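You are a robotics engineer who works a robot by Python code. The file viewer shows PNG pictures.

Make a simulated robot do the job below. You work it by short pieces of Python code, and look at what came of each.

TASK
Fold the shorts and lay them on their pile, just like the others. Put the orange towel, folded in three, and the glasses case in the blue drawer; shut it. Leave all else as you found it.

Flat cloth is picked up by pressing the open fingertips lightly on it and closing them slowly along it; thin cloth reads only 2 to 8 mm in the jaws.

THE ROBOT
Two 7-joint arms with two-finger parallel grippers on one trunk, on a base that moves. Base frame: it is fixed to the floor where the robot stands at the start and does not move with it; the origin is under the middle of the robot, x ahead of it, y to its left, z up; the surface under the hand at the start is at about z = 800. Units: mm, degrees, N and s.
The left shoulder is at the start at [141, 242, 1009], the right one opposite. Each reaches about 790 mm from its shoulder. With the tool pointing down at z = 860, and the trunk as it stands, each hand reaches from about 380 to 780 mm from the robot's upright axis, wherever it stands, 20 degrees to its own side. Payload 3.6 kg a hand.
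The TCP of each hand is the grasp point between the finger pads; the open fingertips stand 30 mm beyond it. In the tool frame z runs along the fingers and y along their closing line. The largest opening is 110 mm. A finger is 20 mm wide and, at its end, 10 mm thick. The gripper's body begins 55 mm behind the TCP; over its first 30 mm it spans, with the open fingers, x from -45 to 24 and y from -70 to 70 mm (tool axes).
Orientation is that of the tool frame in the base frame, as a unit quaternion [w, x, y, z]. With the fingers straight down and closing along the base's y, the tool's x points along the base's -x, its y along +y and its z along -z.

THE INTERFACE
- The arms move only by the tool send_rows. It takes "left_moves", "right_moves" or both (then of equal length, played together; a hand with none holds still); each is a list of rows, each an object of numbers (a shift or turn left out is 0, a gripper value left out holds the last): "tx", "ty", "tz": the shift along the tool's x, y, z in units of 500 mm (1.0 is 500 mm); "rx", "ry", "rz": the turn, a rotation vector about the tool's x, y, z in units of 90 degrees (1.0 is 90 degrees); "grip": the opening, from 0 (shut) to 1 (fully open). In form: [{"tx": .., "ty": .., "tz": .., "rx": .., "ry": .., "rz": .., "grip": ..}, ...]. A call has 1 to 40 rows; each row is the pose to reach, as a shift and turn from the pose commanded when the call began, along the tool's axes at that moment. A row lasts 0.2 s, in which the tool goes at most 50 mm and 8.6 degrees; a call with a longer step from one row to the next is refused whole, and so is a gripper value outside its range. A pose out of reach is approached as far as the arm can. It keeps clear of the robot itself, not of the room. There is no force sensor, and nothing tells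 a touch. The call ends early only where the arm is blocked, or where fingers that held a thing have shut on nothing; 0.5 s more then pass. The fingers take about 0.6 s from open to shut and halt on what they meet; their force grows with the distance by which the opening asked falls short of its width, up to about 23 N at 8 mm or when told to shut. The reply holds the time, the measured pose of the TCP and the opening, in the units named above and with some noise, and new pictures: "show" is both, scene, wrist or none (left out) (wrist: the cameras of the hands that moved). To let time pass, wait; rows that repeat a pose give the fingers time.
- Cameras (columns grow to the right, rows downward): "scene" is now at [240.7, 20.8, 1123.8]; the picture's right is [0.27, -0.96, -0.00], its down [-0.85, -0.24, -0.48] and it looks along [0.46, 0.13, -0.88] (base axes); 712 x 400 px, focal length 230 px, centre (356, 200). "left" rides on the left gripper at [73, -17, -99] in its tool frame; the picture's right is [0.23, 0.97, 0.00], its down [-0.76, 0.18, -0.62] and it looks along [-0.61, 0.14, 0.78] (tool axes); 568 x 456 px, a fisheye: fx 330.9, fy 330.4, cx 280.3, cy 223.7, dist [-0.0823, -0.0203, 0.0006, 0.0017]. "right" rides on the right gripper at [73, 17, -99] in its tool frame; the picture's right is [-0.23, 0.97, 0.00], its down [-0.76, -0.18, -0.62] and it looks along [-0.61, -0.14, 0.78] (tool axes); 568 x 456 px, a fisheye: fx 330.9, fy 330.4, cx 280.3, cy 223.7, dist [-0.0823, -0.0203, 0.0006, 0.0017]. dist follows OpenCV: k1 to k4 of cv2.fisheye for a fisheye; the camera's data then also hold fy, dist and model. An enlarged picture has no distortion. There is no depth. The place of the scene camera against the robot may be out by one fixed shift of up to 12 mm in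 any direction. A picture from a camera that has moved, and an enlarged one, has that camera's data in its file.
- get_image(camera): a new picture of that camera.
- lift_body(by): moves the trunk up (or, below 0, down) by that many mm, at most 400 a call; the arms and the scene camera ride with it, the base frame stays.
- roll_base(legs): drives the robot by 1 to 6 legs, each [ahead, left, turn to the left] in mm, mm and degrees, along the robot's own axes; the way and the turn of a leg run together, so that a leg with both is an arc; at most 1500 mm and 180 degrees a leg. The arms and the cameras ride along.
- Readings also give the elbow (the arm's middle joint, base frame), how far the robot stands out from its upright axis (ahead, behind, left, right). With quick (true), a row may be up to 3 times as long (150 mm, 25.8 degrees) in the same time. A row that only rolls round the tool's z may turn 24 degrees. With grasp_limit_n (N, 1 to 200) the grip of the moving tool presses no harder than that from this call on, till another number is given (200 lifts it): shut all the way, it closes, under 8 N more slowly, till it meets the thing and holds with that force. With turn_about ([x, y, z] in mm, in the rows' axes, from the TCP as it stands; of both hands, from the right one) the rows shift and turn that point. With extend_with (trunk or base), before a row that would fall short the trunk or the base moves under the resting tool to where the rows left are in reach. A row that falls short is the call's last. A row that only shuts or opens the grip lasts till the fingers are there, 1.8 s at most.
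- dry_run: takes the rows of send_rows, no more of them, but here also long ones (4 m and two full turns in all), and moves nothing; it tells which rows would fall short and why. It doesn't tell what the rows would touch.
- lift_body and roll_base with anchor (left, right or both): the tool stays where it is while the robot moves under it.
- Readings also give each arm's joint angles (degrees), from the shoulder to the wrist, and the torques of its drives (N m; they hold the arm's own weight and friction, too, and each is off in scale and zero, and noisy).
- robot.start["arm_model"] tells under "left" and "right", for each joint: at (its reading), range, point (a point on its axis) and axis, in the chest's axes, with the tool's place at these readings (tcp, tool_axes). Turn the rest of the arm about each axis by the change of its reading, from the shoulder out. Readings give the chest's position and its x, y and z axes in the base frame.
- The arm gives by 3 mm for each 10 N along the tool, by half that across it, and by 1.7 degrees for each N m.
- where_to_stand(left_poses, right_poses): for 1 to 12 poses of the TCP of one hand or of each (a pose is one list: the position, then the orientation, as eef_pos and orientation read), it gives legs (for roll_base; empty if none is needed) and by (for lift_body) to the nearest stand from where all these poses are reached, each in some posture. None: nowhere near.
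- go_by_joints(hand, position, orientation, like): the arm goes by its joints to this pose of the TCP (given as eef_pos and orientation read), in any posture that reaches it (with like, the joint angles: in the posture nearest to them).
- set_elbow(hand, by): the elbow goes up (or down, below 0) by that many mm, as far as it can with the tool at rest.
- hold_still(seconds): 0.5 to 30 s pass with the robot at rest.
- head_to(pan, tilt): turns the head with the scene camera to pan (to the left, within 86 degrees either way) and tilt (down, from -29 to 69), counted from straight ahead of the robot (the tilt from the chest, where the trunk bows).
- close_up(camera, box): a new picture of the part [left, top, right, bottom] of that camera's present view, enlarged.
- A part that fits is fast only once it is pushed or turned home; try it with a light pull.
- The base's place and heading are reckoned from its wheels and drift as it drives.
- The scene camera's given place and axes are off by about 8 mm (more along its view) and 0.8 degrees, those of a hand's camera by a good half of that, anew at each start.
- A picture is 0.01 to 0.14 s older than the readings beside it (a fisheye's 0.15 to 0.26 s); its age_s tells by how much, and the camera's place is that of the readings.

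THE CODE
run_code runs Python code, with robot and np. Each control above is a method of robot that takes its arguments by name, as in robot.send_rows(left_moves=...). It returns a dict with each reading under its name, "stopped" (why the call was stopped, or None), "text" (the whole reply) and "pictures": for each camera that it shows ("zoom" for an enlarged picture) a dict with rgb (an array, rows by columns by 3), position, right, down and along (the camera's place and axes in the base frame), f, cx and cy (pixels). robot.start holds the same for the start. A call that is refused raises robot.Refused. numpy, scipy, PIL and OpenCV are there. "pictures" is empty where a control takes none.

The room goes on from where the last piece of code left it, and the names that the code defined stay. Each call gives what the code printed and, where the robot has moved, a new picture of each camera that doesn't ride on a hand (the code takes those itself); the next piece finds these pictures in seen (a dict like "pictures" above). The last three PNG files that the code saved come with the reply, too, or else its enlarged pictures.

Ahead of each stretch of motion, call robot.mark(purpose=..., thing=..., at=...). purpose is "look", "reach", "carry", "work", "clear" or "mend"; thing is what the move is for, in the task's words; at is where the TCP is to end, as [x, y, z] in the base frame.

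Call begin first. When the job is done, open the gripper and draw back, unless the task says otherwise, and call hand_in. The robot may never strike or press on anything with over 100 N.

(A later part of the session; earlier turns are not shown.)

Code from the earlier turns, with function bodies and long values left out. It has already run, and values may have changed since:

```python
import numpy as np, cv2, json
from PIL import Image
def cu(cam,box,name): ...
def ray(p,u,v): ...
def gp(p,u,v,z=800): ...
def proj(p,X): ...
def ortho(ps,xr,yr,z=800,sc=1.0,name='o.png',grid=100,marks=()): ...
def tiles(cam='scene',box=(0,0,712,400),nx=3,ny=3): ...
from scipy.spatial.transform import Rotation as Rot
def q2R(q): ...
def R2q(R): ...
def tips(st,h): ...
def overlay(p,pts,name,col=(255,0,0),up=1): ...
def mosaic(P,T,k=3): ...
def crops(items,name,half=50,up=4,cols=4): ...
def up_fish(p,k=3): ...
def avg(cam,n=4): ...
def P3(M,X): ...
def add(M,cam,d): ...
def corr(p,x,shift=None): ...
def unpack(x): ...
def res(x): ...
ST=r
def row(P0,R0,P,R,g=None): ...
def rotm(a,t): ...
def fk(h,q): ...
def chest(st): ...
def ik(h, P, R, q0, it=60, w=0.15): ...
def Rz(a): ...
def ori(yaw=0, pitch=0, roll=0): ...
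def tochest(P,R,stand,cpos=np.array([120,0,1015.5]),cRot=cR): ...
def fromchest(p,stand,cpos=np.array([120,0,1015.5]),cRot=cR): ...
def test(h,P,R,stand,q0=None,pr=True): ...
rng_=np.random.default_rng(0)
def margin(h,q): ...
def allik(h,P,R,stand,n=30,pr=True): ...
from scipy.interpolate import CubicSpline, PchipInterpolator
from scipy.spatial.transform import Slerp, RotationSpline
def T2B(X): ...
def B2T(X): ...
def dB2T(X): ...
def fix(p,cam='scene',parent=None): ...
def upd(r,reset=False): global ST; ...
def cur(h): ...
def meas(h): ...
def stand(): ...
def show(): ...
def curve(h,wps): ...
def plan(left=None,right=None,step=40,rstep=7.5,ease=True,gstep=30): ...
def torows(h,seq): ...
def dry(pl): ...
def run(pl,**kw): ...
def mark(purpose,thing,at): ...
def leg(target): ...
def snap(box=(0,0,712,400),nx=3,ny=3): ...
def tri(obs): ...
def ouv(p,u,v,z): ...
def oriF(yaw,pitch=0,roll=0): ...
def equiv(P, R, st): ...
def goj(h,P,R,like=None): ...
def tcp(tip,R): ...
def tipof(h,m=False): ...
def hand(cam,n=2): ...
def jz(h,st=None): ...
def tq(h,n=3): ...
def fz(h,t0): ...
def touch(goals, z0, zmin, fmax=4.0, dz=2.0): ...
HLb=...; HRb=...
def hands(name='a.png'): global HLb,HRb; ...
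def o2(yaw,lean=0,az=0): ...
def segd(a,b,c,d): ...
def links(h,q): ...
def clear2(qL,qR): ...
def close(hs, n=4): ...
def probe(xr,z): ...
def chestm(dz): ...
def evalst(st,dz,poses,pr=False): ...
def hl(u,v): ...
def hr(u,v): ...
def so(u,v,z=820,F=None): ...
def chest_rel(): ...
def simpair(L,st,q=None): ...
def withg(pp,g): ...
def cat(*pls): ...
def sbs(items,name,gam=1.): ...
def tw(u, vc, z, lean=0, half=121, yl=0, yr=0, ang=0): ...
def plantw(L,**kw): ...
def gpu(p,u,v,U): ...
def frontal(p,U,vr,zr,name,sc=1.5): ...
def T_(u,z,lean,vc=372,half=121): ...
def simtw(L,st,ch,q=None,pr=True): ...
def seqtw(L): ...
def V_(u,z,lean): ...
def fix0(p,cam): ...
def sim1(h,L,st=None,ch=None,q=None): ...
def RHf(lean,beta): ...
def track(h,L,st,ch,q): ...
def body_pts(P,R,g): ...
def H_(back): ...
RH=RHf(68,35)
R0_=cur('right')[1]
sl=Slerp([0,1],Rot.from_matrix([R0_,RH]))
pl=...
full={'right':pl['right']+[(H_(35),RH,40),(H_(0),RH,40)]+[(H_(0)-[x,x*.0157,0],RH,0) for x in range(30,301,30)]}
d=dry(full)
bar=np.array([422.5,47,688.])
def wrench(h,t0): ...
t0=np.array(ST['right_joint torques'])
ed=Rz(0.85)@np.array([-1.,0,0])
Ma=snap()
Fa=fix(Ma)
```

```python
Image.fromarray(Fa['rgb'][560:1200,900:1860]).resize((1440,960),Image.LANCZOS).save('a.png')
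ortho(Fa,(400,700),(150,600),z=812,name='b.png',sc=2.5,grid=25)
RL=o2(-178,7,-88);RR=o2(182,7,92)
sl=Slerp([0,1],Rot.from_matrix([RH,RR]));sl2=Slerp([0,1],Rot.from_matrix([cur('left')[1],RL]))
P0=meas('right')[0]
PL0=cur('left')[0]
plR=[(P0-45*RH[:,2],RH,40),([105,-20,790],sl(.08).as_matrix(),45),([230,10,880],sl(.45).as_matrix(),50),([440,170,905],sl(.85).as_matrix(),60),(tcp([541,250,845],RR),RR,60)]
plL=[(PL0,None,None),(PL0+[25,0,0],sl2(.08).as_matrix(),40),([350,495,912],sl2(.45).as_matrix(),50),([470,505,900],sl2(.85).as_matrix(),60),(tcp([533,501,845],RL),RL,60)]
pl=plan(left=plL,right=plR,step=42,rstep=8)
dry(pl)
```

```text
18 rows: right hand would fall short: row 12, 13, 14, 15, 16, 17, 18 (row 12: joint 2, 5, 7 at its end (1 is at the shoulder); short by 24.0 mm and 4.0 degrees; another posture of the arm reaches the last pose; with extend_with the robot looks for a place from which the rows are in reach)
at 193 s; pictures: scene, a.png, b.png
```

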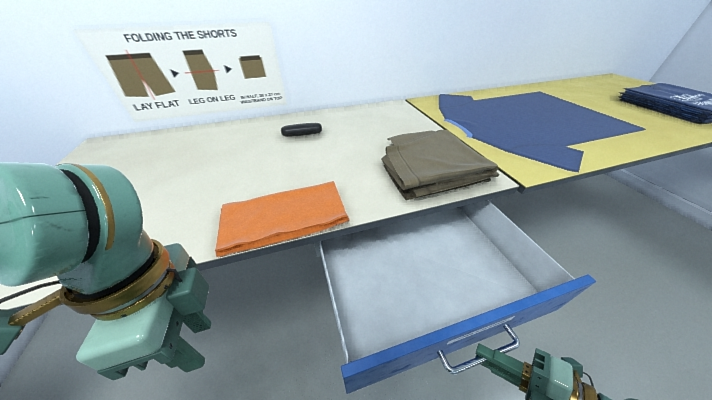

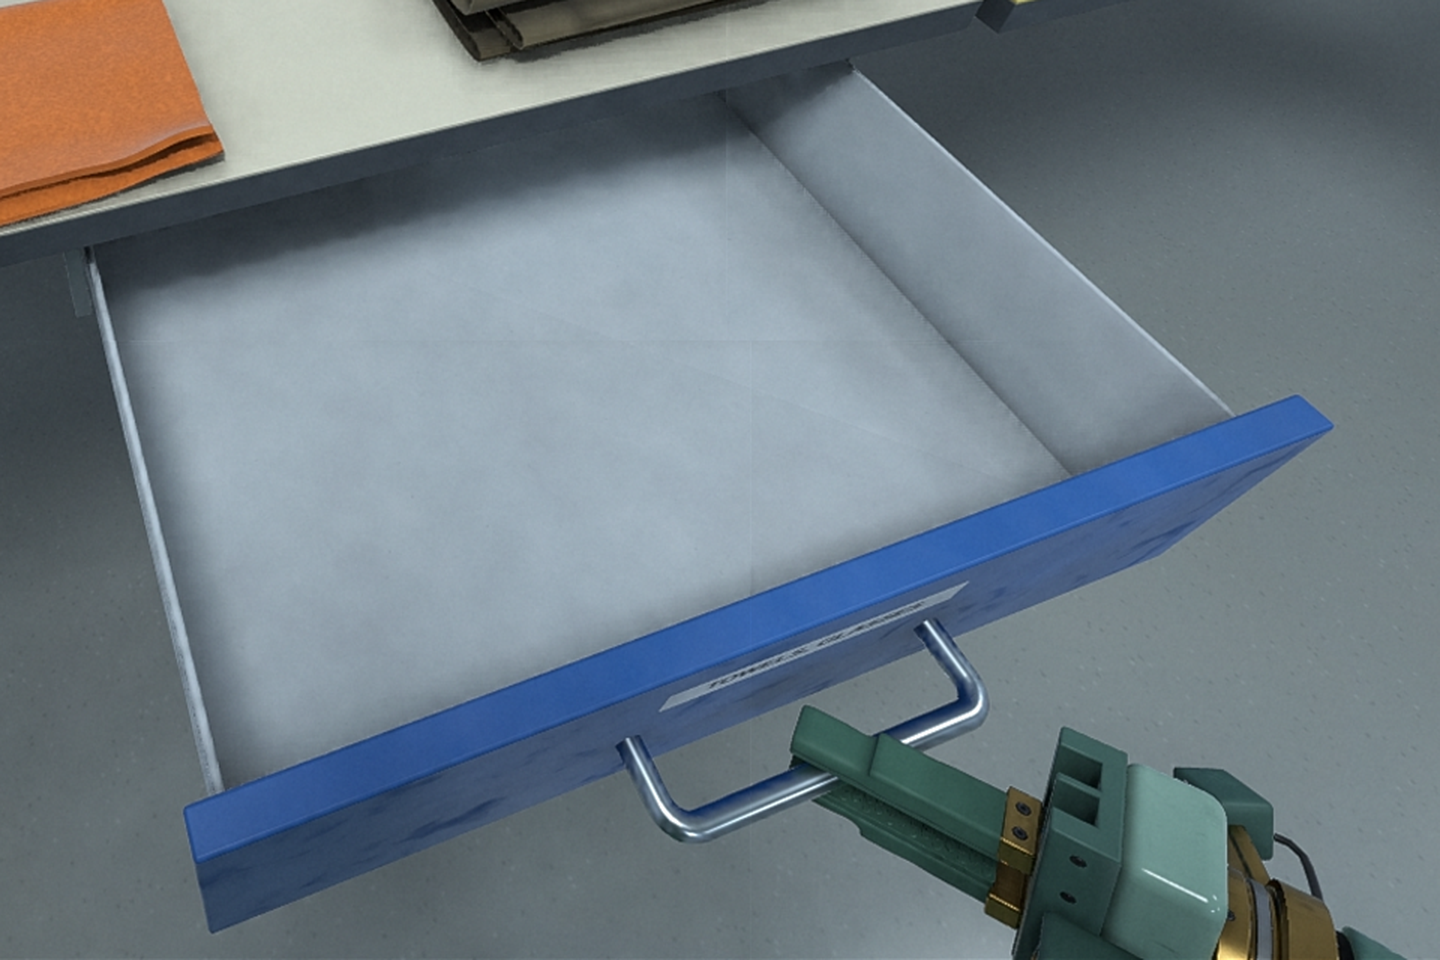

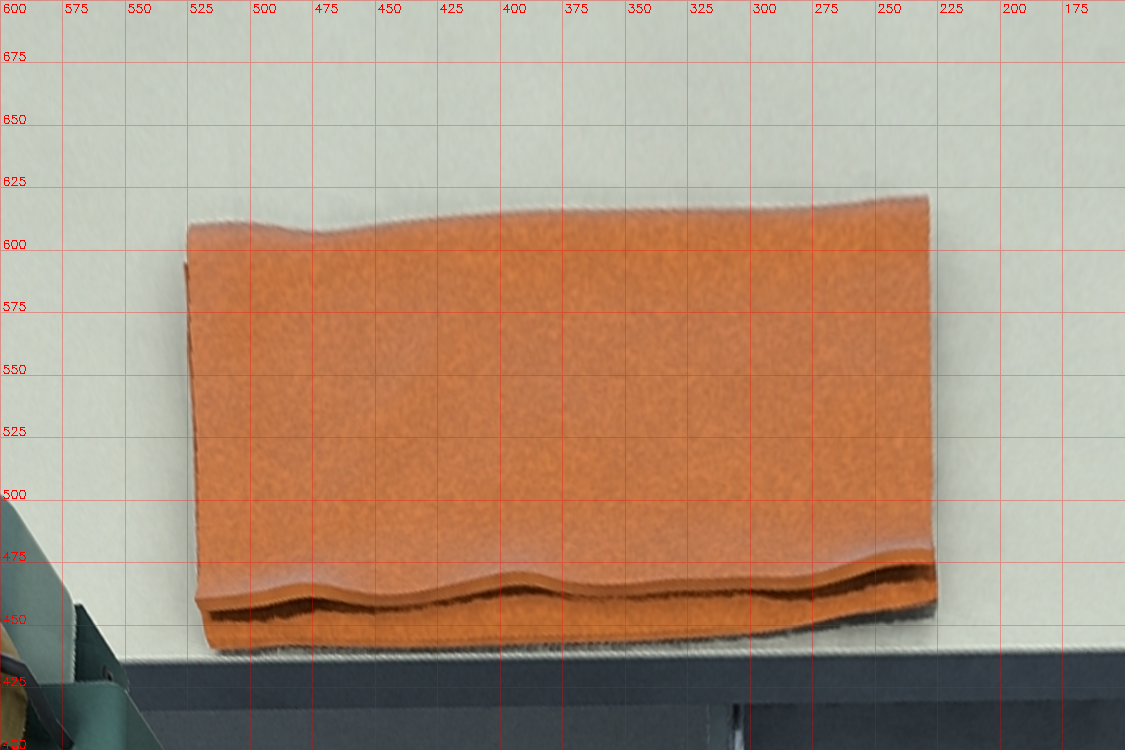

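```python
def cr(u,v): return (900+u/1.5,560+v/1.5)
for z in(740,750,760,770):
    print(z,[gp(Fa,*cr(*p),z=z)[:2].round() for p in((95,262),(215,785),(855,68),(1232,413))],'front',[gp(Fa,*cr(*p),z=z)[:2].round() for p in((195,861),(184,808),(1298,396),(1333,427))])
for z in(625,635,645): print(z,[gp(Fa,*cr(*p),z=z)[:2].round() for p in((727,100),(1070,473))])
Rv=o2(90,0,0)
res_=[]
for name,Rs in dict(a=[RH,RHf(55,25),RHf(25,10),o2(140,5,90)],b=[RH,RHf(45,20),RHf(10,0),o2(140,5,90)],c=[RH,RH,RHf(40,35),o2(130,10,90)],d=[RH,RHf(40,45),RHf(10,35),o2(140,12,90)],e=[RH,RHf(50,5),RHf(20,0),o2(130,5,90)]).items():
  for P1,P2 in(([105,-20,790],[230,10,880]),([100,-60,810],[260,-60,890])):
    plR=[(P0-45*RH[:,2],Rs[0],40),(P1,Rs[1],45),(P2,Rs[2],50),([440,170,905],Rs[3],60),(tcp([541,250,845],RR),RR,60)]
    print(name,P1,end=' ');dry(plan(right=plR,step=42,rstep=8))
```

```text
740 [array([463., 301.]), array([204., 300.]), array([ 472., -216.]), array([ 210., -218.])] front [array([184., 314.]), array([201., 314.]), array([ 207., -258.]), array([ 190., -258.])]
750 [array([456., 301.]), array([202., 301.]), array([ 465., -205.]), array([ 207., -207.])] front [array([182., 313.]), array([198., 314.]), array([ 205., -246.]), array([ 188., -246.])]
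760 [array([448., 302.]), array([200., 301.]), array([ 457., -194.]), array([ 205., -196.])] front [array([180., 313.]), array([196., 314.]), array([ 203., -234.]), array([ 186., -234.])]
770 [array([440., 302.]), array([198., 301.]), array([ 449., -183.]), array([ 203., -185.])] front [array([178., 313.]), array([194., 313.]), array([ 200., -222.]), array([ 184., -222.])]
625 [array([ 562., -219.]), array([ 236., -221.])]
635 [array([ 554., -210.]), array([ 234., -212.])]
645 [array([ 546., -201.]), array([ 231., -203.])]
a [105, -20, 790] 21 rows: right hand would fall short: row 5, 6, 7, 8, 9, 10, 11, 12, 13, 14, 15, 16, 17, 18, 19, 20, 21 (row 5: joint 4 at its end (1 is at the shoulder); short by 7.0 mm and 2.0 degrees; another posture of the arm reaches the last pose; with extend_with the robot looks for a place from which the rows are in reach)
a [100, -60, 810] 24 rows: right hand would fall short: row 8, 9, 10, 11, 12, 13, 14, 15, 16, 17, 18, 19, 20, 21, 22, 23, 24 (row 8: joint 4 at its end (1 is at the shoulder); short by 43.0 mm and 7.0 degrees; another posture of the arm reaches the last pose; with extend_with the robot looks for a place from which the rows are in reach)
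b [105, -20, 790] 23 rows: right hand would fall short: row 6, 7, 8, 9, 10, 11, 12, 13, 14, 15, 16, 17, 18, 19, 20, 21, 22, 23 (row 6: joint 4 at its end (1 is at the shoulder); short by 12.0 mm and 4.0 degrees; another posture of the arm reaches the last pose; with extend_with the robot looks for a place from which the rows are in reach)
b [100, -60, 810] 25 rows: right hand would fall short: row 7, 8, 9, 10, 11, 12, 13, 14, 15, 16, 17, 18, 19, 20, 21, 22, 23, 24, 25 (row 7: joint 4 at its end (1 is at the shoulder); short by 13.0 mm and 4.0 degrees; another posture of the arm reaches the last pose; with extend_with the robot looks for a place from which the rows are in reach)
c [105, -20, 790] 21 rows: right hand would fall short: row 11, 12, 13, 14, 15, 16, 17, 18, 19, 20, 21 (row 11: joint 2, 7 at its end (1 is at the shoulder); short by 42.0 mm and 7.0 degrees; another posture of the arm reaches the last pose; with extend_with the robot looks for a place from which the rows are in reach)
c [100, -60, 810] 25 rows: right hand would fall short: row 13, 14, 15, 16, 17, 18, 19, 20, 21, 22, 23, 24, 25 (row 13: joint 2, 7 at its end (1 is at the shoulder); short by 34.0 mm and 5.0 degrees; another posture of the arm reaches the last pose; with extend_with the robot looks for a place from which the rows are in reach)
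d [105, -20, 790] 22 rows: right hand would fall short: row 9, 10, 11, 12, 13, 14, 15, 16, 17, 18, 19, 20, 21, 22 (row 9: joint 2, 7 at its end (1 is at the shoulder); short by 12.0 mm and 2.0 degrees; another posture of the arm reaches the last pose; with extend_with the robot looks for a place from which the rows are in reach)
d [100, -60, 810] 25 rows: right hand would fall short: row 10, 11, 12, 13, 14, 15, 16, 17, 18, 19, 20, 21, 22, 23, 24, 25 (row 10: joint 2, 7 at its end (1 is at the shoulder); short by 36.0 mm and 5.0 degrees; another posture of the arm reaches the last pose; with extend_with the robot looks for a place from which the rows are in reach)
e [105, -20, 790] 25 rows: right hand would fall short: row 7, 8, 9, 10, 11, 12, 13, 14, 15, 16, 17, 18, 19, 20, 21, 22, 23, 24, 25 (row 7: joint 4 at its end (1 is at the shoulder); short by 23.0 mm and 7.0 degrees; another posture of the arm reaches the last pose; with extend_with the robot looks for a place from which the rows are in reach)
e [100, -60, 810] 27 rows: right hand would fall short: row 7, 8, 9, 10, 11, 12, 13, 14, 15, 16, 17, 18, 19, 20, 21, 22, 23, 24, 25, 26, 27 (row 7: joint 4 at its end (1 is at the shoulder); short by 10.0 mm and 3.0 degrees; another posture of the arm reaches the last pose; with extend_with the robot looks for a place from which the rows are in reach)
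at 193 s; pictures: scene
```

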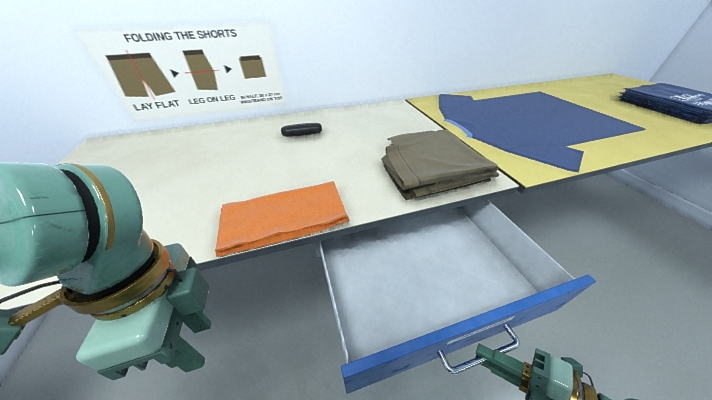

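```python
ch=chest_rel();st=stand()
def fkT(h,q):
    p,R,pts,axs=fk(h,q); return fromchest(p,st,*ch),Rz(st[2])@ch[1]@R,fromchest(pts,st,*ch)
q0=np.array(ST['right_joint angles'])
qa=sim1('right',[(P0-45*RH[:,2],RH)])
qe=sim1('right',[(tcp([525,235,862],RR),RR)],q=[105,10,-95,50,-116,100,5])
def jpath(h,qs,n):
    qs=np.array(qs);t=np.linspace(0,1,len(qs));f=CubicSpline(t,qs,bc_type='natural')
    return [fkT(h,f(x))[:2] for x in np.linspace(0,1,n+1)[1:]]
cands=[]
for qm in([5,85,-45,122,-116,-20,85],[20,90,-55,125,-116,0,80],[20,80,-50,120,-116,-10,80],[35,85,-65,120,-116,10,75]):
  for qn in([75,50,-85,105,-116,55,45],[85,55,-90,110,-116,60,45]):
    L=jpath('right',[qa,qm,qn,qe],12)
    low=min(body_pts(P,R,50)[:,2][body_pts(P,R,50)[:,0]>165].min(initial=999) for P,R in L)
    pl=plan(right=[(P0-45*RH[:,2],RH,40)]+[(P,R,50) for P,R in L]+[(tcp([541,250,845],RR),RR,60)],step=44,rstep=8)
    print(qm,qn,'lowest over drawer',round(low),[P.round().tolist() for P,R in L[::3]],end=' ');d=dry(pl)
    cands.append((L,d['text']))
```

```text
[102.   9. 709.] [-14.  86. -67. 115. -98. -72.  94.] 0 0 elb [ -15. -214. 1034.] wr [ -40. -103.  768.]
[525. 231. 892.] [ 110.   18. -100.   62. -105.   96.   12.] 0 0 elb [ 298.   31. 1103.] wr [ 526.  208. 1080.]
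[5, 85, -45, 122, -116, -20, 85] [75, 50, -85, 105, -116, 55, 45] lowest over drawer 682 [[154.0, 24.0, 725.0], [279.0, 61.0, 756.0], [366.0, 169.0, 731.0], [463.0, 211.0, 798.0]] 20 rows: every row is in reach
[5, 85, -45, 122, -116, -20, 85] [85, 55, -90, 110, -116, 60, 45] lowest over drawer 680 [[152.0, 23.0, 723.0], [279.0, 61.0, 756.0], [369.0, 151.0, 764.0], [467.0, 178.0, 835.0]] 19 rows: every row is in reach
[20, 90, -55, 125, -116, 0, 80] [75, 50, -85, 105, -116, 55, 45] lowest over drawer 672 [[160.0, 20.0, 717.0], [276.0, 39.0, 747.0], [362.0, 156.0, 734.0], [464.0, 224.0, 790.0]] 18 rows: every row is in reach
[20, 90, -55, 125, -116, 0, 80] [85, 55, -90, 110, -116, 60, 45] lowest over drawer 670 [[157.0, 20.0, 714.0], [276.0, 39.0, 747.0], [364.0, 137.0, 767.0], [469.0, 192.0, 827.0]] 18 rows: every row is in reach
[20, 80, -50, 120, -116, -10, 80] [75, 50, -85, 105, -116, 55, 45] lowest over drawer 678 [[175.0, 28.0, 721.0], [331.0, 73.0, 773.0], [378.0, 175.0, 744.0], [458.0, 210.0, 784.0]] 21 rows: every row is in reach
[20, 80, -50, 120, -116, -10, 80] [85, 55, -90, 110, -116, 60, 45] lowest over drawer 675 [[172.0, 27.0, 718.0], [331.0, 73.0, 773.0], [379.0, 156.0, 777.0], [462.0, 177.0, 822.0]] 20 rows: every row is in reach
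[35, 85, -65, 120, -116, 10, 75] [75, 50, -85, 105, -116, 55, 45] lowest over drawer 657 [[168.0, 17.0, 702.0], [306.0, 30.0, 730.0], [370.0, 158.0, 736.0], [459.0, 227.0, 782.0]] 19 rows: every row is in reach
[35, 85, -65, 120, -116, 10, 75] [85, 55, -90, 110, -116, 60, 45] lowest over drawer 654 [[166.0, 17.0, 700.0], [306.0, 30.0, 730.0], [372.0, 137.0, 770.0], [465.0, 195.0, 818.0]] 18 rows: every row is in reach
at 193 s; pictures: scene
```

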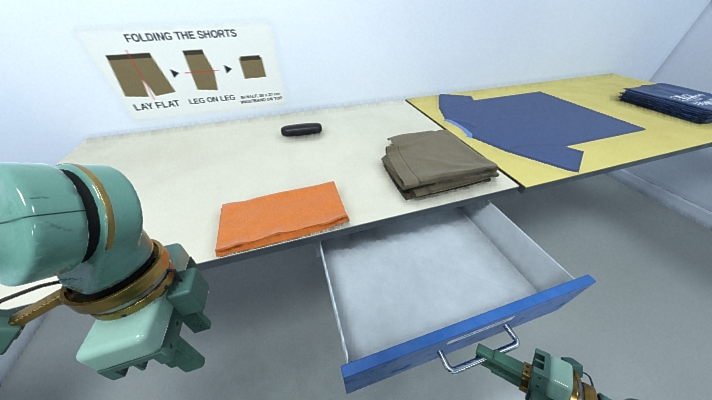

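```python
BOX=[((180,460),(-228,316),(620,768)),((138,182),(-38,130),(680,696)),((450,1200),(-1500,1080),(770,800)),((485,800),(-240,60),(800,868)),((450,625),(222,530),(800,825))]
def clr(pts):
    m=1e9
    for b in BOX:
        b=np.array(b,float); dd=np.maximum(np.maximum(b[:,0]-pts,pts-b[:,1]),0); m=min(m,np.linalg.norm(dd,axis=1).min())
    return m
def dense(P,R,g):
    return np.vstack([body_pts(P,R,g),P+np.array([[x,y,z] for x in(-40,40) for y in(-40,40) for z in(-150,-190)]+[[0,y,z] for y in(-35,35) for z in(0,-30)])@R.T])
best=[]
for z1,u1,v1,le in((830,110,0,75),(850,130,-10,80),(860,150,-20,85),(870,170,0,80)):
    R1=RHf(le,35);q1=ik('right',*tochest([u1,v1,z1],R1,st,*ch),qa)[0]
    for k in range(60):
        qm=(q1+qe)/2+rng_.normal(0,1,7)*[18,12,12,10,8,20,8]+[15,0,0,10,0,-15,0]
        if margin('right',qm)<8: continue
        L=jpath('right',[q1,qm,qe],12)
        c=min(clr(dense(P,R,50)) for P,R in L[:-1]); Ps=np.array([[u1,v1,z1]]+[P for P,R in L])
        ln=np.linalg.norm(np.diff(Ps,axis=0),axis=1).sum()
        if c>30: best.append((ln,c,(u1,v1,z1),R1,L))
best.sort(key=lambda b:b[0]);print(len(best))
ok=None
for ln,c,P1,R1,L in best[:10]:
    W=[(P0-45*RH[:,2],RH,40),([98,0,770],RHf(72,35),42),(P1,R1,45)]+[(P,R,55) for P,R in L]+[(tcp([541,250,845],RR),RR,60)]
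    pl=plan(right=W,step=44,rstep=8)
    print(round(ln),round(c),P1,'clr all',round(min(clr(dense(P,R,g)) for P,R,g in pl['right'][2:-2])),[P.round().tolist() for P,R in L[::3]],end=' ');d=dry(pl)
    if 'every row' in d['text'] and ok is None: ok=pl
```

```text
17
524 34 (170, 0, 870) clr all 28 [[227.0, 7.0, 865.0], [387.0, 49.0, 923.0], [487.0, 107.0, 971.0], [531.0, 182.0, 921.0]] 25 rows: every row is in reach
644 30 (130, -10, 850) clr all 30 [[199.0, -3.0, 860.0], [371.0, 27.0, 964.0], [493.0, 80.0, 1012.0], [552.0, 179.0, 920.0]] 26 rows: every row is in reach
745 39 (170, 0, 870) clr all 31 [[244.0, 23.0, 879.0], [404.0, 155.0, 1035.0], [457.0, 253.0, 1120.0], [523.0, 258.0, 1004.0]] 29 rows: every row is in reach
749 40 (150, -20, 860) clr all 32 [[222.0, -3.0, 883.0], [381.0, 73.0, 1040.0], [486.0, 164.0, 1112.0], [559.0, 222.0, 974.0]] 30 rows: every row is in reach
764 49 (170, 0, 870) clr all 34 [[230.0, 19.0, 897.0], [371.0, 125.0, 1051.0], [471.0, 240.0, 1122.0], [562.0, 253.0, 985.0]] 31 rows: every row is in reach
772 38 (170, 0, 870) clr all 28 [[247.0, 6.0, 870.0], [459.0, 8.0, 1009.0], [555.0, 54.0, 1093.0], [565.0, 186.0, 974.0]] 30 rows: every row is in reach
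774 40 (170, 0, 870) clr all 30 [[230.0, 51.0, 884.0], [328.0, 238.0, 1035.0], [376.0, 347.0, 1080.0], [492.0, 314.0, 970.0]] 31 rows: every row is in reach
783 38 (170, 0, 870) clr all 31 [[234.0, 3.0, 887.0], [416.0, 50.0, 1021.0], [547.0, 163.0, 1103.0], [588.0, 247.0, 962.0]] 33 rows: every row is in reach
809 43 (170, 0, 870) clr all 33 [[240.0, 1.0, 887.0], [428.0, 18.0, 1035.0], [557.0, 103.0, 1112.0], [587.0, 231.0, 963.0]] 32 rows: every row is in reach
811 32 (170, 0, 870) clr all 29 [[236.0, -14.0, 876.0], [452.0, 20.0, 996.0], [579.0, 102.0, 1113.0], [605.0, 172.0, 1003.0]] 32 rows: every row is in reach
at 193 s; pictures: scene
```

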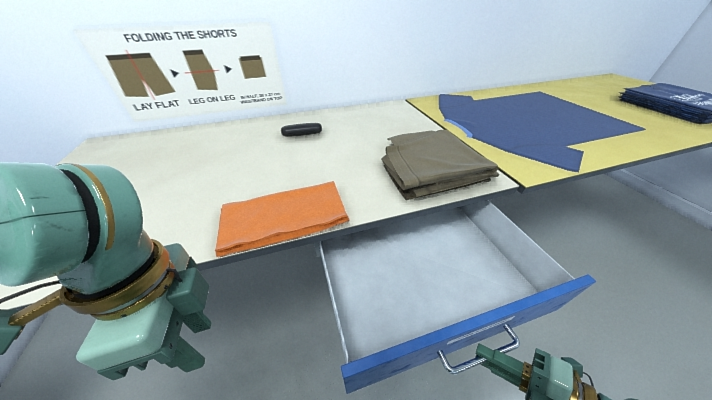

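```python
n=len(ok['right'])
Pl=np.array([PL0,[350,495,912],[470,505,902],tcp([533,501,845],RL)]);f=PchipInterpolator([0,.4,.75,1],Pl)
ts=np.clip((np.arange(1,n+1)-6)/(n-6),0,1);ts=ts*ts*(3-2*ts)
pl={'left':[(cur('left')[0],cur('left')[1],36)]+[(f(t),sl2(t).as_matrix(),36+24*t) for t in ts],'right':[(P0,RH,40)]+ok['right']}
d=dry(pl)
if 'every row' in d['text']:
    mark("clear","the blue drawer's handle",P0-45*RH[:,2])
    run({'right':pl['right'][:1]})
    mark("reach","the folded orange towel's ends",pl['right'][-1][0])
    run({h:q[1:] for h,q in pl.items()}); show(); hands()
    kw=dict(z=808,sc=3,grid=25)
    sbs([(HLb,(430,650),(420,580),kw),(HRb,(430,650),(170,330),kw)],'b.png')
```

```text
26 rows: right hand would fall short: row 19, 20, 21, 22, 23, 24, 25, 26 (row 19: joint 2, 7 at its end (1 is at the shoulder); short by 7.0 mm and 2.0 degrees; another posture of the arm reaches the last pose; with extend_with the robot looks for a place from which the rows are in reach)
at 193 s; pictures: scene
```

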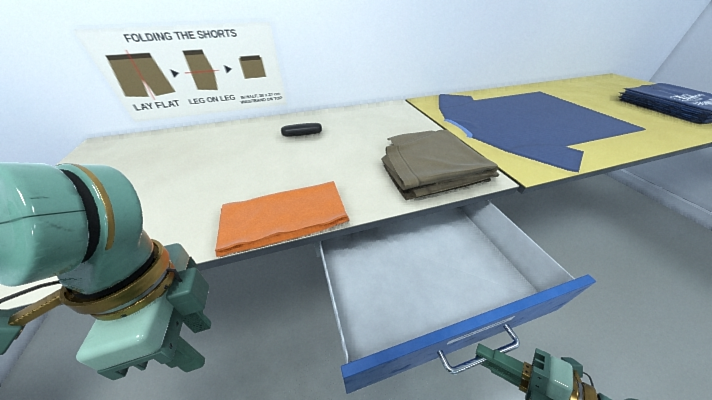

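```python
ln,c,P1,R1,L=best[0]
pl=plan(right=[(P0-45*RH[:,2],RH,40),([98,0,770],RHf(72,35),42),(P1,R1,45)],step=40,rstep=8)
pl={'right':[(P0,RH,40)]+pl['right']}
d=dry(pl)
if 'every row' in d['text']:
    mark("clear","the blue drawer's handle",P1)
    run(pl); show()
    q1=np.array(ST['right_joint angles']); ch=chest_rel()
    best2=[]
    for k in range(250):
        qm=(q1+qe)/2+rng_.normal(0,1,7)*[14,10,10,8,6,15,6]+[12,0,0,8,0,-10,0]
        if margin('right',qm)<8: continue
        L=jpath('right',[q1,qm,qe],12)
        c=min(clr(dense(P,R,50)) for P,R in L[:-1]); Ps=np.array([P1]+[P for P,R in L])
        if c>28: best2.append((np.linalg.norm(np.diff(Ps,axis=0),axis=1).sum(),c,L))
    best2.sort(key=lambda b:b[0]); oks=[]
    for ln,c,L in best2[:8]:
        pr_=plan(right=[(P,R,55) for P,R in L]+[(tcp([541,250,845],RR),RR,60)],step=44,rstep=8)['right']
        ts=np.arange(1,len(pr_)+1)/len(pr_);ts=ts*ts*(3-2*ts)
        pl={'left':[(f(t),sl2(t).as_matrix(),36+24*t) for t in ts],'right':pr_}
        print(round(ln),round(c),end=' ')
        try:
            d=dry(pl)
            if 'every row' in d['text']: oks.append(pl)
        except Exception as e: print(e)
```

```text
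8 rows: every row is in reach
t 195.2 stand [-123.4  338.9    1.1] chest [-79.6, 328.6, 1084.9] head [-18.1, 41.9]
left [245.9 483.2 910.5] cmd [246.6 483.4 910.3] z [-0.1  -0.   -0.99] y [ 0.99  0.03 -0.1 ] open 35.6 q [109.0, 42.0, -91.0, 132.0, 135.0, -109.0, 36.0] tq [9.36, -0.07, 6.46, -0.53, 0.09, -0.03, 0.02]
right [169.6  -0.6 870.1] cmd [170.  -0. 870.] z [ 0.8   0.59 -0.14] y [-0.17 -0.   -0.98] open 45.0 q [-33.0, 121.0, -53.0, 137.0, -73.0, -107.0, 101.0] tq [4.34, 6.51, -0.56, 1.41, -0.47, -0.83, 0.08]
493 30 18 rows: right hand would fall short: row 12, 13, 14, 15, 16, 17, 18 (row 12: joint 2, 5 at its end (1 is at the shoulder); short by 12.0 mm and 4.0 degrees; another posture of the arm reaches the last pose; with extend_with the robot looks for a place from which the rows are in reach)
596 40 21 rows: right hand would fall short: row 15, 16, 17, 18, 19, 20, 21 (row 15: joint 2, 5 at its end (1 is at the shoulder); short by 20.0 mm and 8.0 degrees; another posture of the arm reaches the last pose; with extend_with the robot looks for a place from which the rows are in reach)
739 40 21 rows: right hand would fall short: row 14, 15, 16, 17, 18, 19, 20, 21 (row 14: joint 2, 5, 7 at its end (1 is at the shoulder); short by 11.0 mm and 3.0 degrees; another posture of the arm reaches the last pose; with extend_with the robot looks for a place from which the rows are in reach)
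740 35 27 rows: right hand would fall short: row 19, 20, 21, 22, 23, 24, 25, 26, 27 (row 19: joint 2, 5 at its end (1 is at the shoulder); short by 20.0 mm and 8.0 degrees; another posture of the arm reaches the last pose; with extend_with the robot looks for a place from which the rows are in reach)
750 31 24 rows: right hand would fall short: row 16, 17, 18, 19, 20, 21, 22, 23, 24 (row 16: joint 2 at its end (1 is at the shoulder); short by 7.0 mm and 2.0 degrees; another posture of the arm reaches the last pose; with extend_with the robot looks for a place from which the rows are in reach)
759 44 25 rows: right hand would fall short: row 17, 18, 19, 20, 21, 22, 23, 24, 25 (row 17: joint 2, 5 at its end (1 is at the shoulder); short by 8.0 mm and 2.0 degrees; another posture of the arm reaches the last pose; with extend_with the robot looks for a place from which the rows are in reach)
793 42 29 rows: right hand would fall short: row 20, 21, 22, 23, 24, 25, 26, 27, 28, 29 (row 20: joint 2 at its end (1 is at the shoulder); short by 20.0 mm and 7.0 degrees; another posture of the arm reaches the last pose; with extend_with the robot looks for a place from which the rows are in reach)
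896 54 30 rows: right hand would fall short: row 21, 22, 23, 24, 25, 26, 27, 28, 29, 30 (row 21: joint 2, 5 at its end (1 is at the shoulder); short by 13.0 mm and 4.0 degrees; another posture of the arm reaches the last pose; with extend_with the robot looks for a place from which the rows are in reach)
at 195 s; pictures: scene
```

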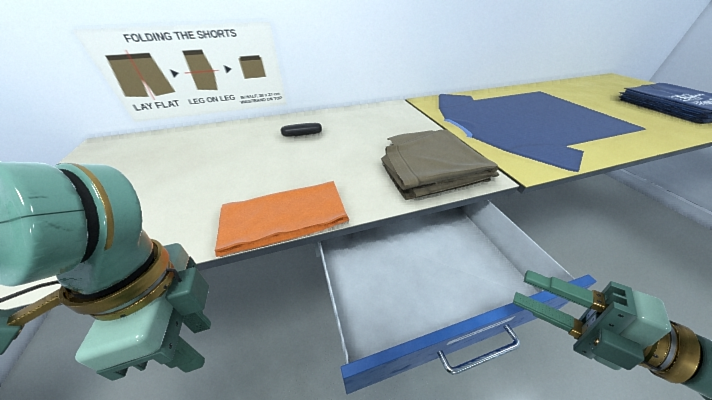

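```python
R2=RHf(65,35)
pl=plan(right=[([300,10,945],R2,55)],step=44,rstep=8)
d=dry(pl)
if 'every row' in d['text']:
    mark("reach","the folded orange towel's right end",[400,160,950])
    run(pl); show()
    q1=np.array(ST['right_joint angles']); ch=chest_rel()
    qt=sim1('right',[([400,160,950],RR)],q=[115,35,-95,95,-116,105,20])
    for t in np.linspace(0,1,9):
        P,R,pts=fkT('right',q1+(qt-q1)*t); print(P.round(),R[:,2].round(2),round(clr(dense(P,R,55))),pts[3].round())
```

```text
5 rows: every row is in reach
t 196.7 stand [-123.4  338.9    1.1] chest [-79.8, 328.4, 1086.0] head [-18.1, 41.9]
left [245.9 483.3 910.4] cmd [246.6 483.4 910.3] z [-0.1  -0.   -0.99] y [ 0.99  0.03 -0.1 ] open 35.6 q [109.0, 42.0, -91.0, 132.0, 135.0, -108.0, 35.0] tq [9.7, -0.08, 6.4, -0.46, 0.11, -0.05, 0.03]
right [299.8   9.9 945.2] cmd [300.  10. 945.] z [ 0.74  0.58 -0.35] y [-0.42 -0.01 -0.91] open 54.0 q [-7.0, 143.0, -42.0, 139.0, -71.0, -70.0, 125.0] tq [6.4, 7.49, 1.04, -0.78, 0.08, -0.91, 0.03]
[400 160 950] [ 118.   45.  -97.  104. -108.  101.   26.] 0 0 elb [ 233.  -99. 1133.] wr [ 401.  137. 1139.]
[299.  10. 946.] [ 0.74  0.58 -0.35] 127 [ 101. -106. 1295.]
[312. -48. 930.] [ 0.82  0.42 -0.39] 115 [  34. -155. 1265.]
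[321. -72. 897.] [ 0.82  0.35 -0.46] 81 [  -9. -191. 1209.]
[337. -59. 860.] [ 0.75  0.38 -0.54] 43 [ -17. -212. 1143.]
[360. -14. 834.] [ 0.62  0.48 -0.62] 17 [   9. -218. 1083.]
[382.  45. 831.] [ 0.44  0.56 -0.7 ] 14 [  63. -208. 1046.]
[397. 101. 850.] [ 0.24  0.54 -0.8 ] 36 [ 129. -184. 1042.]
[403. 139. 890.] [ 0.07  0.39 -0.92] 64 [ 191. -146. 1073.]
[400. 160. 950.] [-0.    0.12 -0.99] 110 [ 233.  -99. 1133.]
at 197 s; pictures: scene
```

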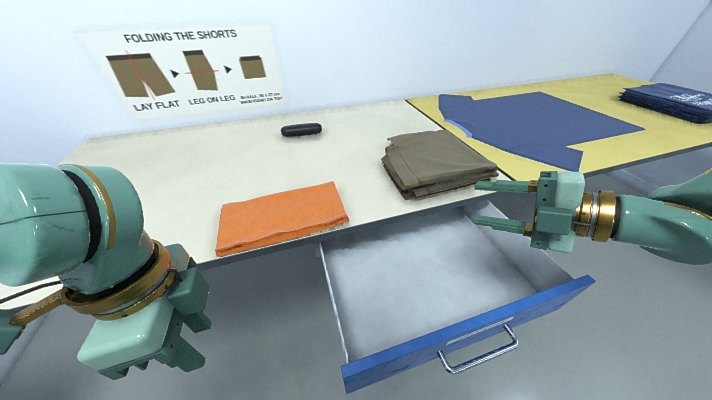

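```python
try:
    goj('right',[400,160,950],RR,qt); show(); okj=True
except robot.Refused as e:
    print('refused',e); okj=False
if okj:
    pl=plan(left=[([400,497,915],sl2(.6).as_matrix(),50),(tcp([533,501,845],RL),RL,60)],right=[([480,210,920],RR,58),(tcp([541,250,845],RR),RR,60)],step=42,rstep=8)
    d=dry(pl)
    if 'every row' in d['text']:
        mark("reach","the folded orange towel's ends",pl['right'][-1][0])
        run(pl); show(); hands()
        kw=dict(z=808,sc=3,grid=25)
        sbs([(HLb,(430,650),(420,580),kw),(HRb,(430,650),(170,330),kw)],'b.png')
```

```text
t 200.9 stand [-123.4  338.9    1.1] chest [-79.4, 328.7, 1085.4] head [-18.1, 41.9]
left [246.2 483.3 910.3] cmd [246.6 483.4 910.3] z [-0.1  -0.   -0.99] y [ 0.99  0.03 -0.1 ] open 35.6 q [109.0, 42.0, -91.0, 132.0, 135.0, -109.0, 36.0] tq [9.44, -0.03, 6.49, -0.55, 0.11, -0.03, 0.0]
right [400.4 160.3 949.7] cmd [400.4 160.3 949.7] z [-0.01  0.12 -0.99] y [ 0.04 -0.99 -0.12] open 54.0 q [118.0, 44.0, -97.0, 104.0, -108.0, 102.0, 26.0] tq [13.91, -1.49, 6.69, -1.73, 0.09, -0.11, 0.08]
13 rows: every row is in reach
t 204.4 stand [-123.4  338.9    1.1] chest [-79.5, 328.6, 1085.7] head [-18.1, 41.9]
left [532.6 504.  874.1] cmd [532.9 504.7 874.8] z [-0.   -0.12 -0.99] y [ 0.03 -0.99  0.12] open 58.7 q [88.0, 17.0, -56.0, 59.0, 110.0, -125.0, -101.0] tq [15.35, 0.05, 5.41, 2.39, 0.06, 0.04, 0.06]
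right [541.  245.8 876.1] cmd [541.1 246.3 874.8] z [-0.    0.13 -0.99] y [ 0.03 -0.99 -0.13] open 59.8 q [107.0, 13.0, -98.0, 53.0, -107.0, 96.0, 9.0] tq [18.47, 0.27, 5.2, -0.97, 0.07, -0.07, 0.09]
at 204 s; pictures: scene, a.png, b.png
```

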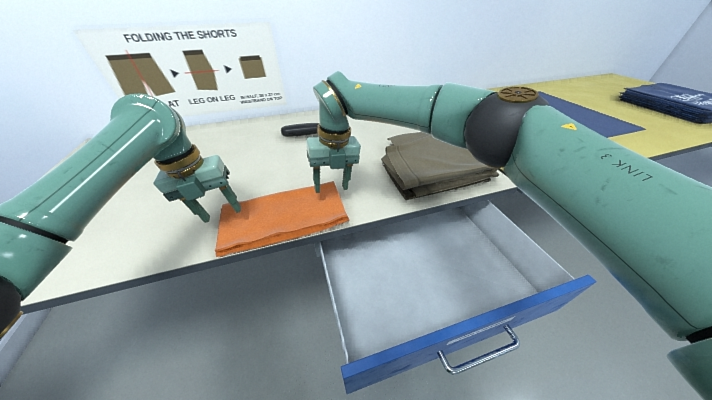

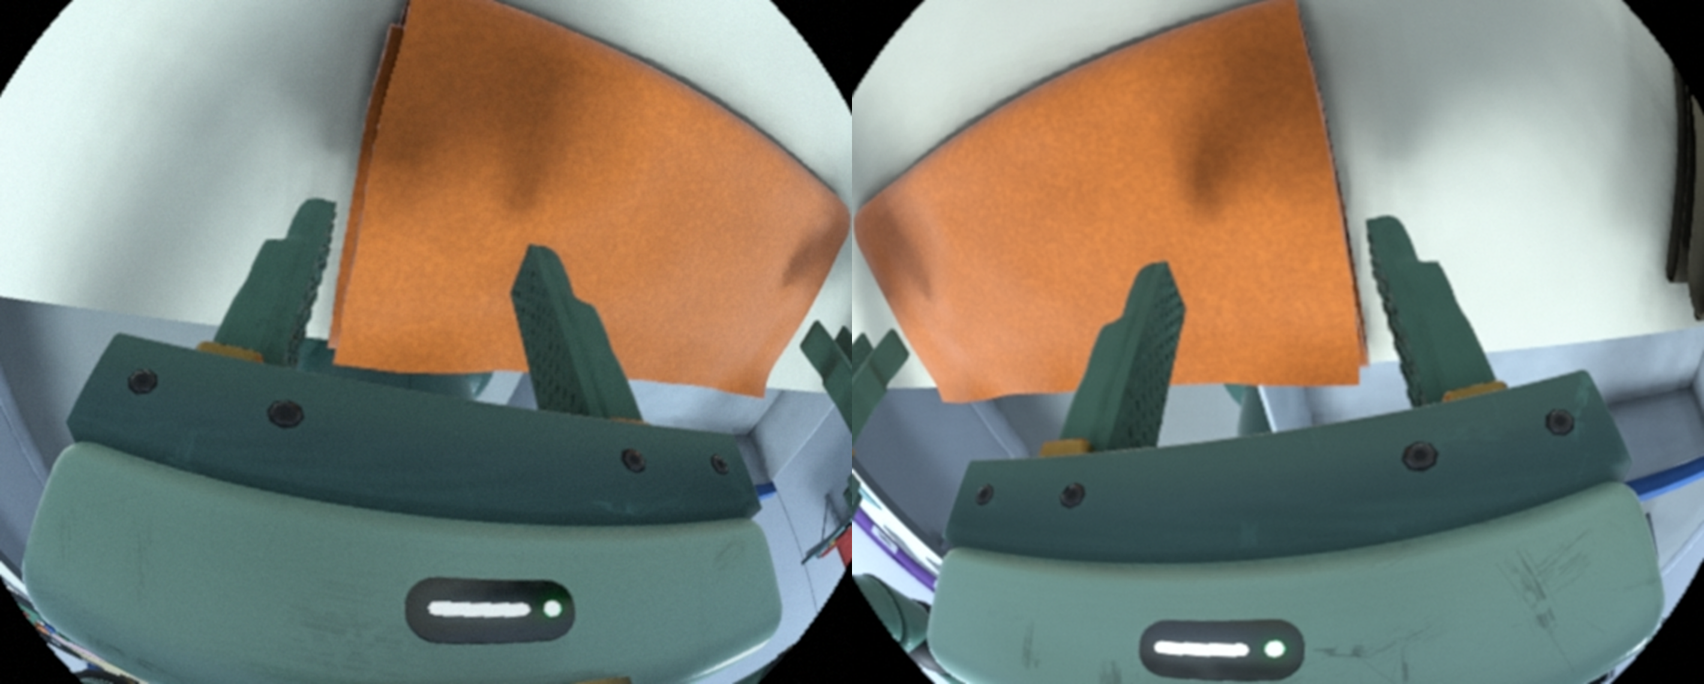

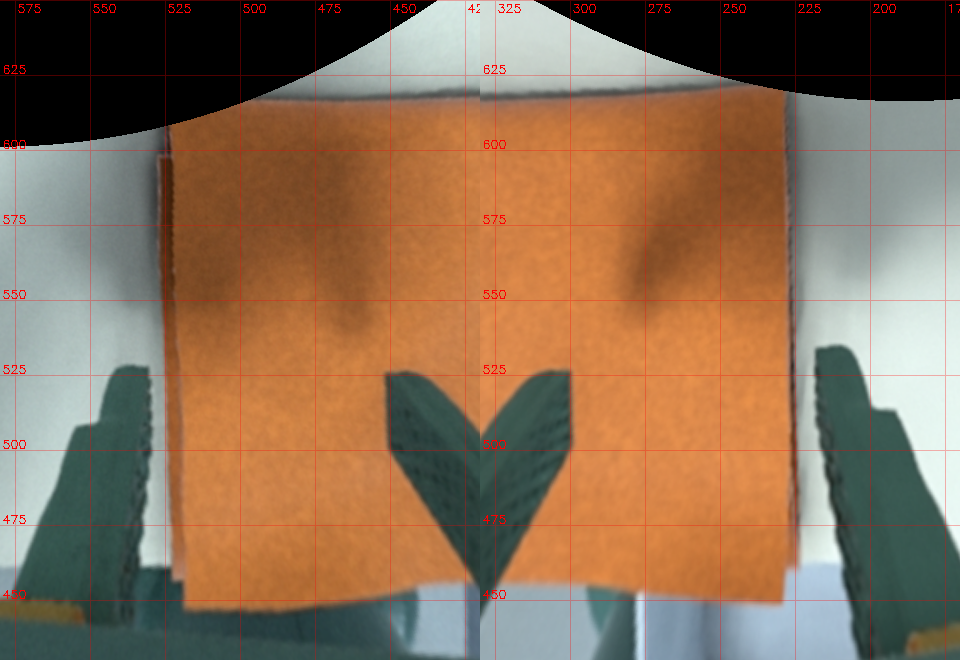

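```python
mark("reach","the folded orange towel's ends",tcp([541,251,803],RR))
run(plan(left=[(tcp([533,499,810],RL),RL,60)],right=[(tcp([541,251,810],RR),RR,60)],step=15))
zz=touch({'left':(533,499,RL,60),'right':(541,251,RR,60)},{'left':807,'right':807},{'left':796,'right':796},dz=3.5,fmax=3.5)
hands('b.png')
mark("work","pinch the folded orange towel's ends",cur('right')[0]+[0,22,0])
gs=[51,42,33,24,15,0]
pl={'left':[(tcp([533+.03*(60-max(g,15))/2,499-(60-max(g,15))/2,zz['left']+.05*i],RL),RL,g) for i,g in enumerate(gs)],'right':[(tcp([541-.03*(60-max(g,15))/2,251+(60-max(g,15))/2,zz['right']+.05*i],RR),RR,g) for i,g in enumerate(gs)]}
run(pl); show(); hands()
z=cu('scene',[190,160,370,265],'c.png')
```

```text
left z 803.5 lag 0.8 F 2.6
right z 803.5 lag 1.6 F 1.4
left z 800.0 lag 2.7 F 5.9
right z 800.0 lag 2.0 F 1.9
right z 796.5 lag 4.6 F 7.6
t 209.2 stand [-123.4  338.9    1.1] chest [-81.1, 328.3, 1085.8] head [-18.1, 41.9]
left [532.4 480.2 834.7] cmd [533.5 480.2 830. ] z [ 0.01 -0.12 -0.99] y [ 0.03 -0.99  0.12] open 12.2 q [84.0, 14.0, -56.0, 56.0, 103.0, -118.0, -105.0] tq [10.59, -0.65, 3.25, 1.58, 0.07, 0.03, 0.0]
right [541.1 268.8 833. ] cmd [540.5 269.8 826.5] z [ 0.    0.13 -0.99] y [ 0.03 -0.99 -0.13] open 14.4 q [102.0, 8.0, -98.0, 48.0, -108.0, 92.0, 10.0] tq [12.71, -1.99, 2.69, -0.25, 0.07, -0.11, 0.1]
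at 209 s; pictures: scene, b.png, a.png, c.png
```

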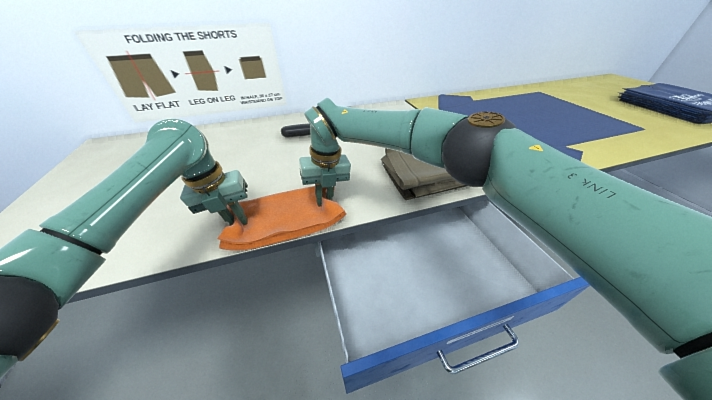

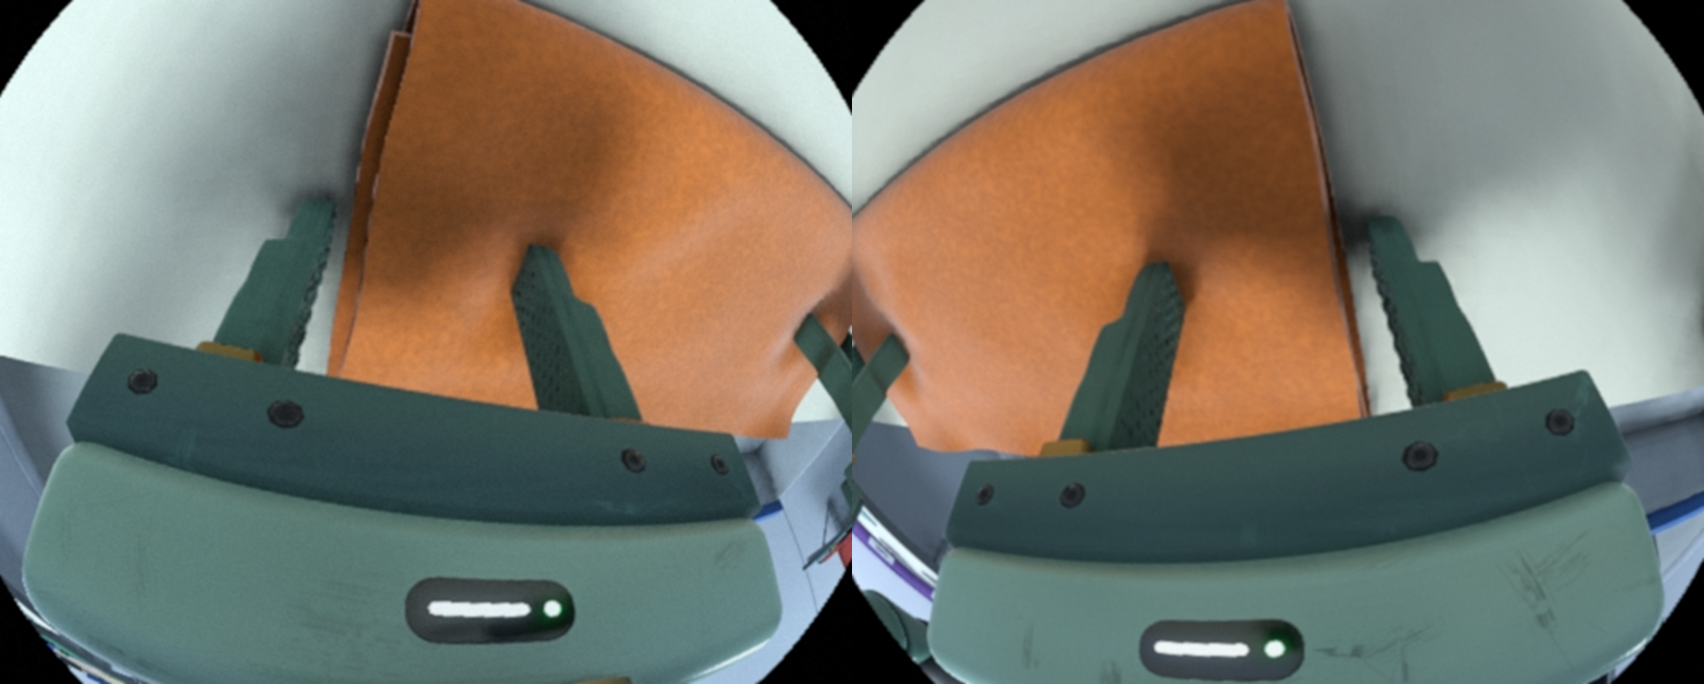

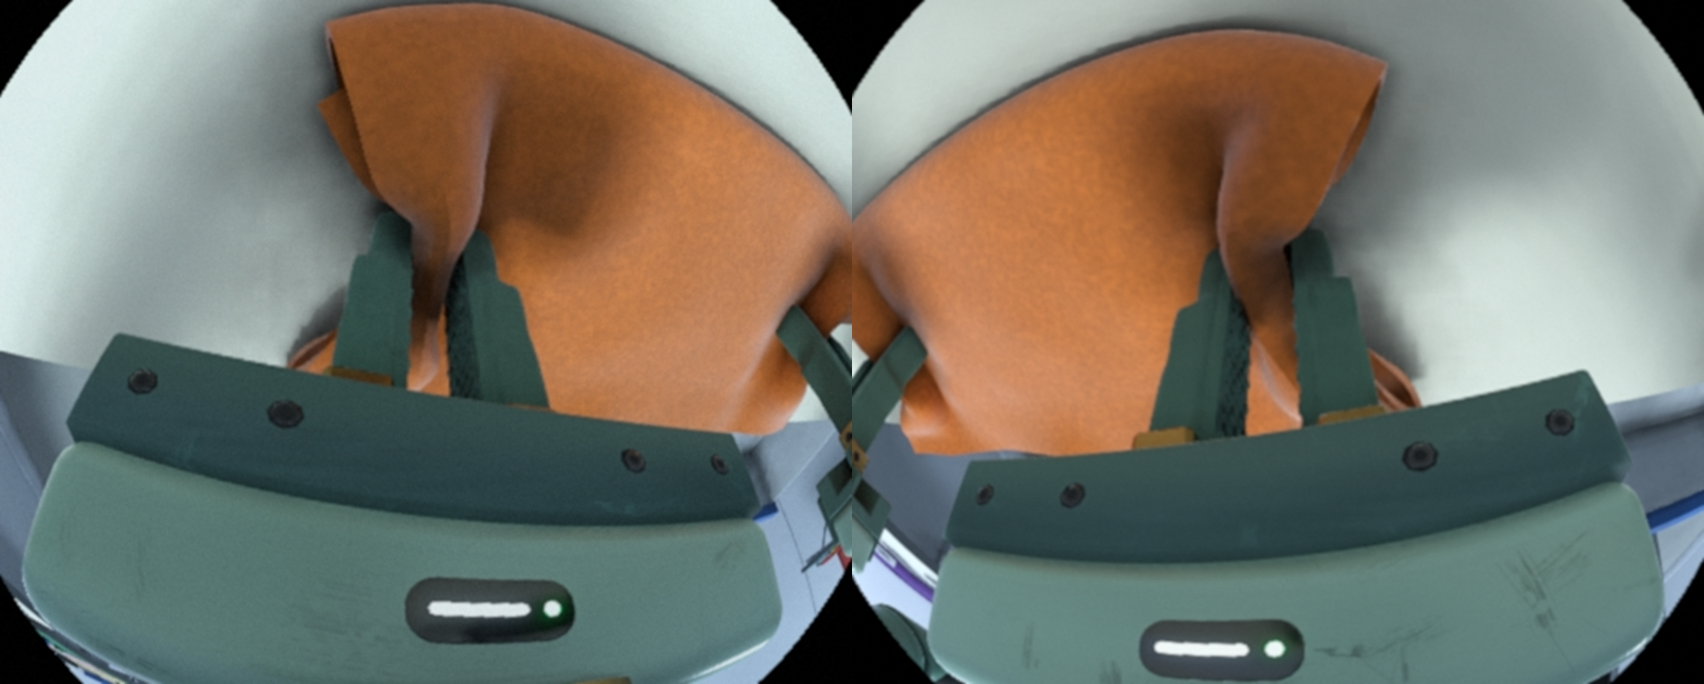

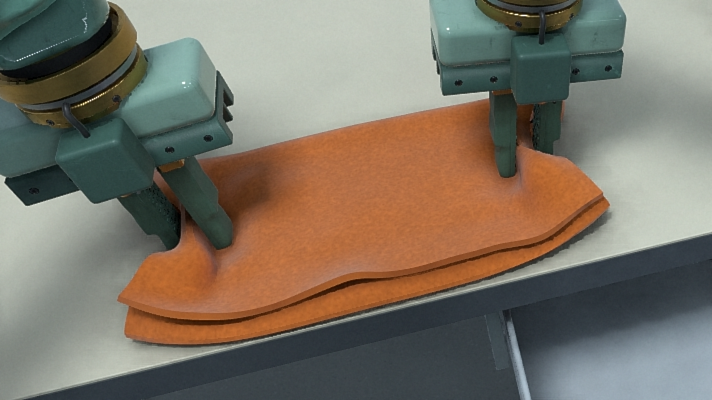

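```python
def ends(u,v,z,half=105.2,ang=2.0,lean=7,g=None):
    e=Rz(ang)@np.array([0,1.,0]);c=np.array([u,v,z],float)
    RL_=o2(-180+ang,lean,-90+ang);RR_=o2(180+ang,lean,90+ang)
    return (tcp(c+half*e,RL_),RL_,g),(tcp(c-half*e,RR_),RR_,g)
def planends(L,**kw):
    ps=[ends(*a) for a in L]; return plan(left=[p[0] for p in ps],right=[p[1] for p in ps],**kw)
pl=planends([(535,375,830),(515,372,865)],step=18)
d=dry(pl)
if 'every row' in d['text']:
    mark("carry","the folded orange towel",pl['right'][-1][0])
    run(pl); show(); hands()
    z=cu('scene',[180,140,380,265],'c.png')
```

```text
6 rows: every row is in reach
t 210.9 stand [-123.4  338.9    1.1] chest [-79.3, 328.7, 1085.7] head [-18.1, 41.9]
left [511.  480.6 894.8] cmd [511.2 480.8 894.8] z [ 0.   -0.12 -0.99] y [ 0.03 -0.99  0.12] open 11.5 q [88.0, 18.0, -58.0, 67.0, 116.0, -129.0, -91.0] tq [15.07, -0.4, 6.03, 1.68, 0.02, -0.08, -0.01]
right [518.9 263.4 895.7] cmd [518.8 263.2 894.8] z [ 0.    0.12 -0.99] y [ 0.03 -0.99 -0.12] open 13.0 q [109.0, 15.0, -98.0, 62.0, -108.0, 97.0, 15.0] tq [17.17, -0.36, 5.86, -1.45, 0.02, 0.0, 0.09]
at 211 s; pictures: scene, a.png, c.png
```

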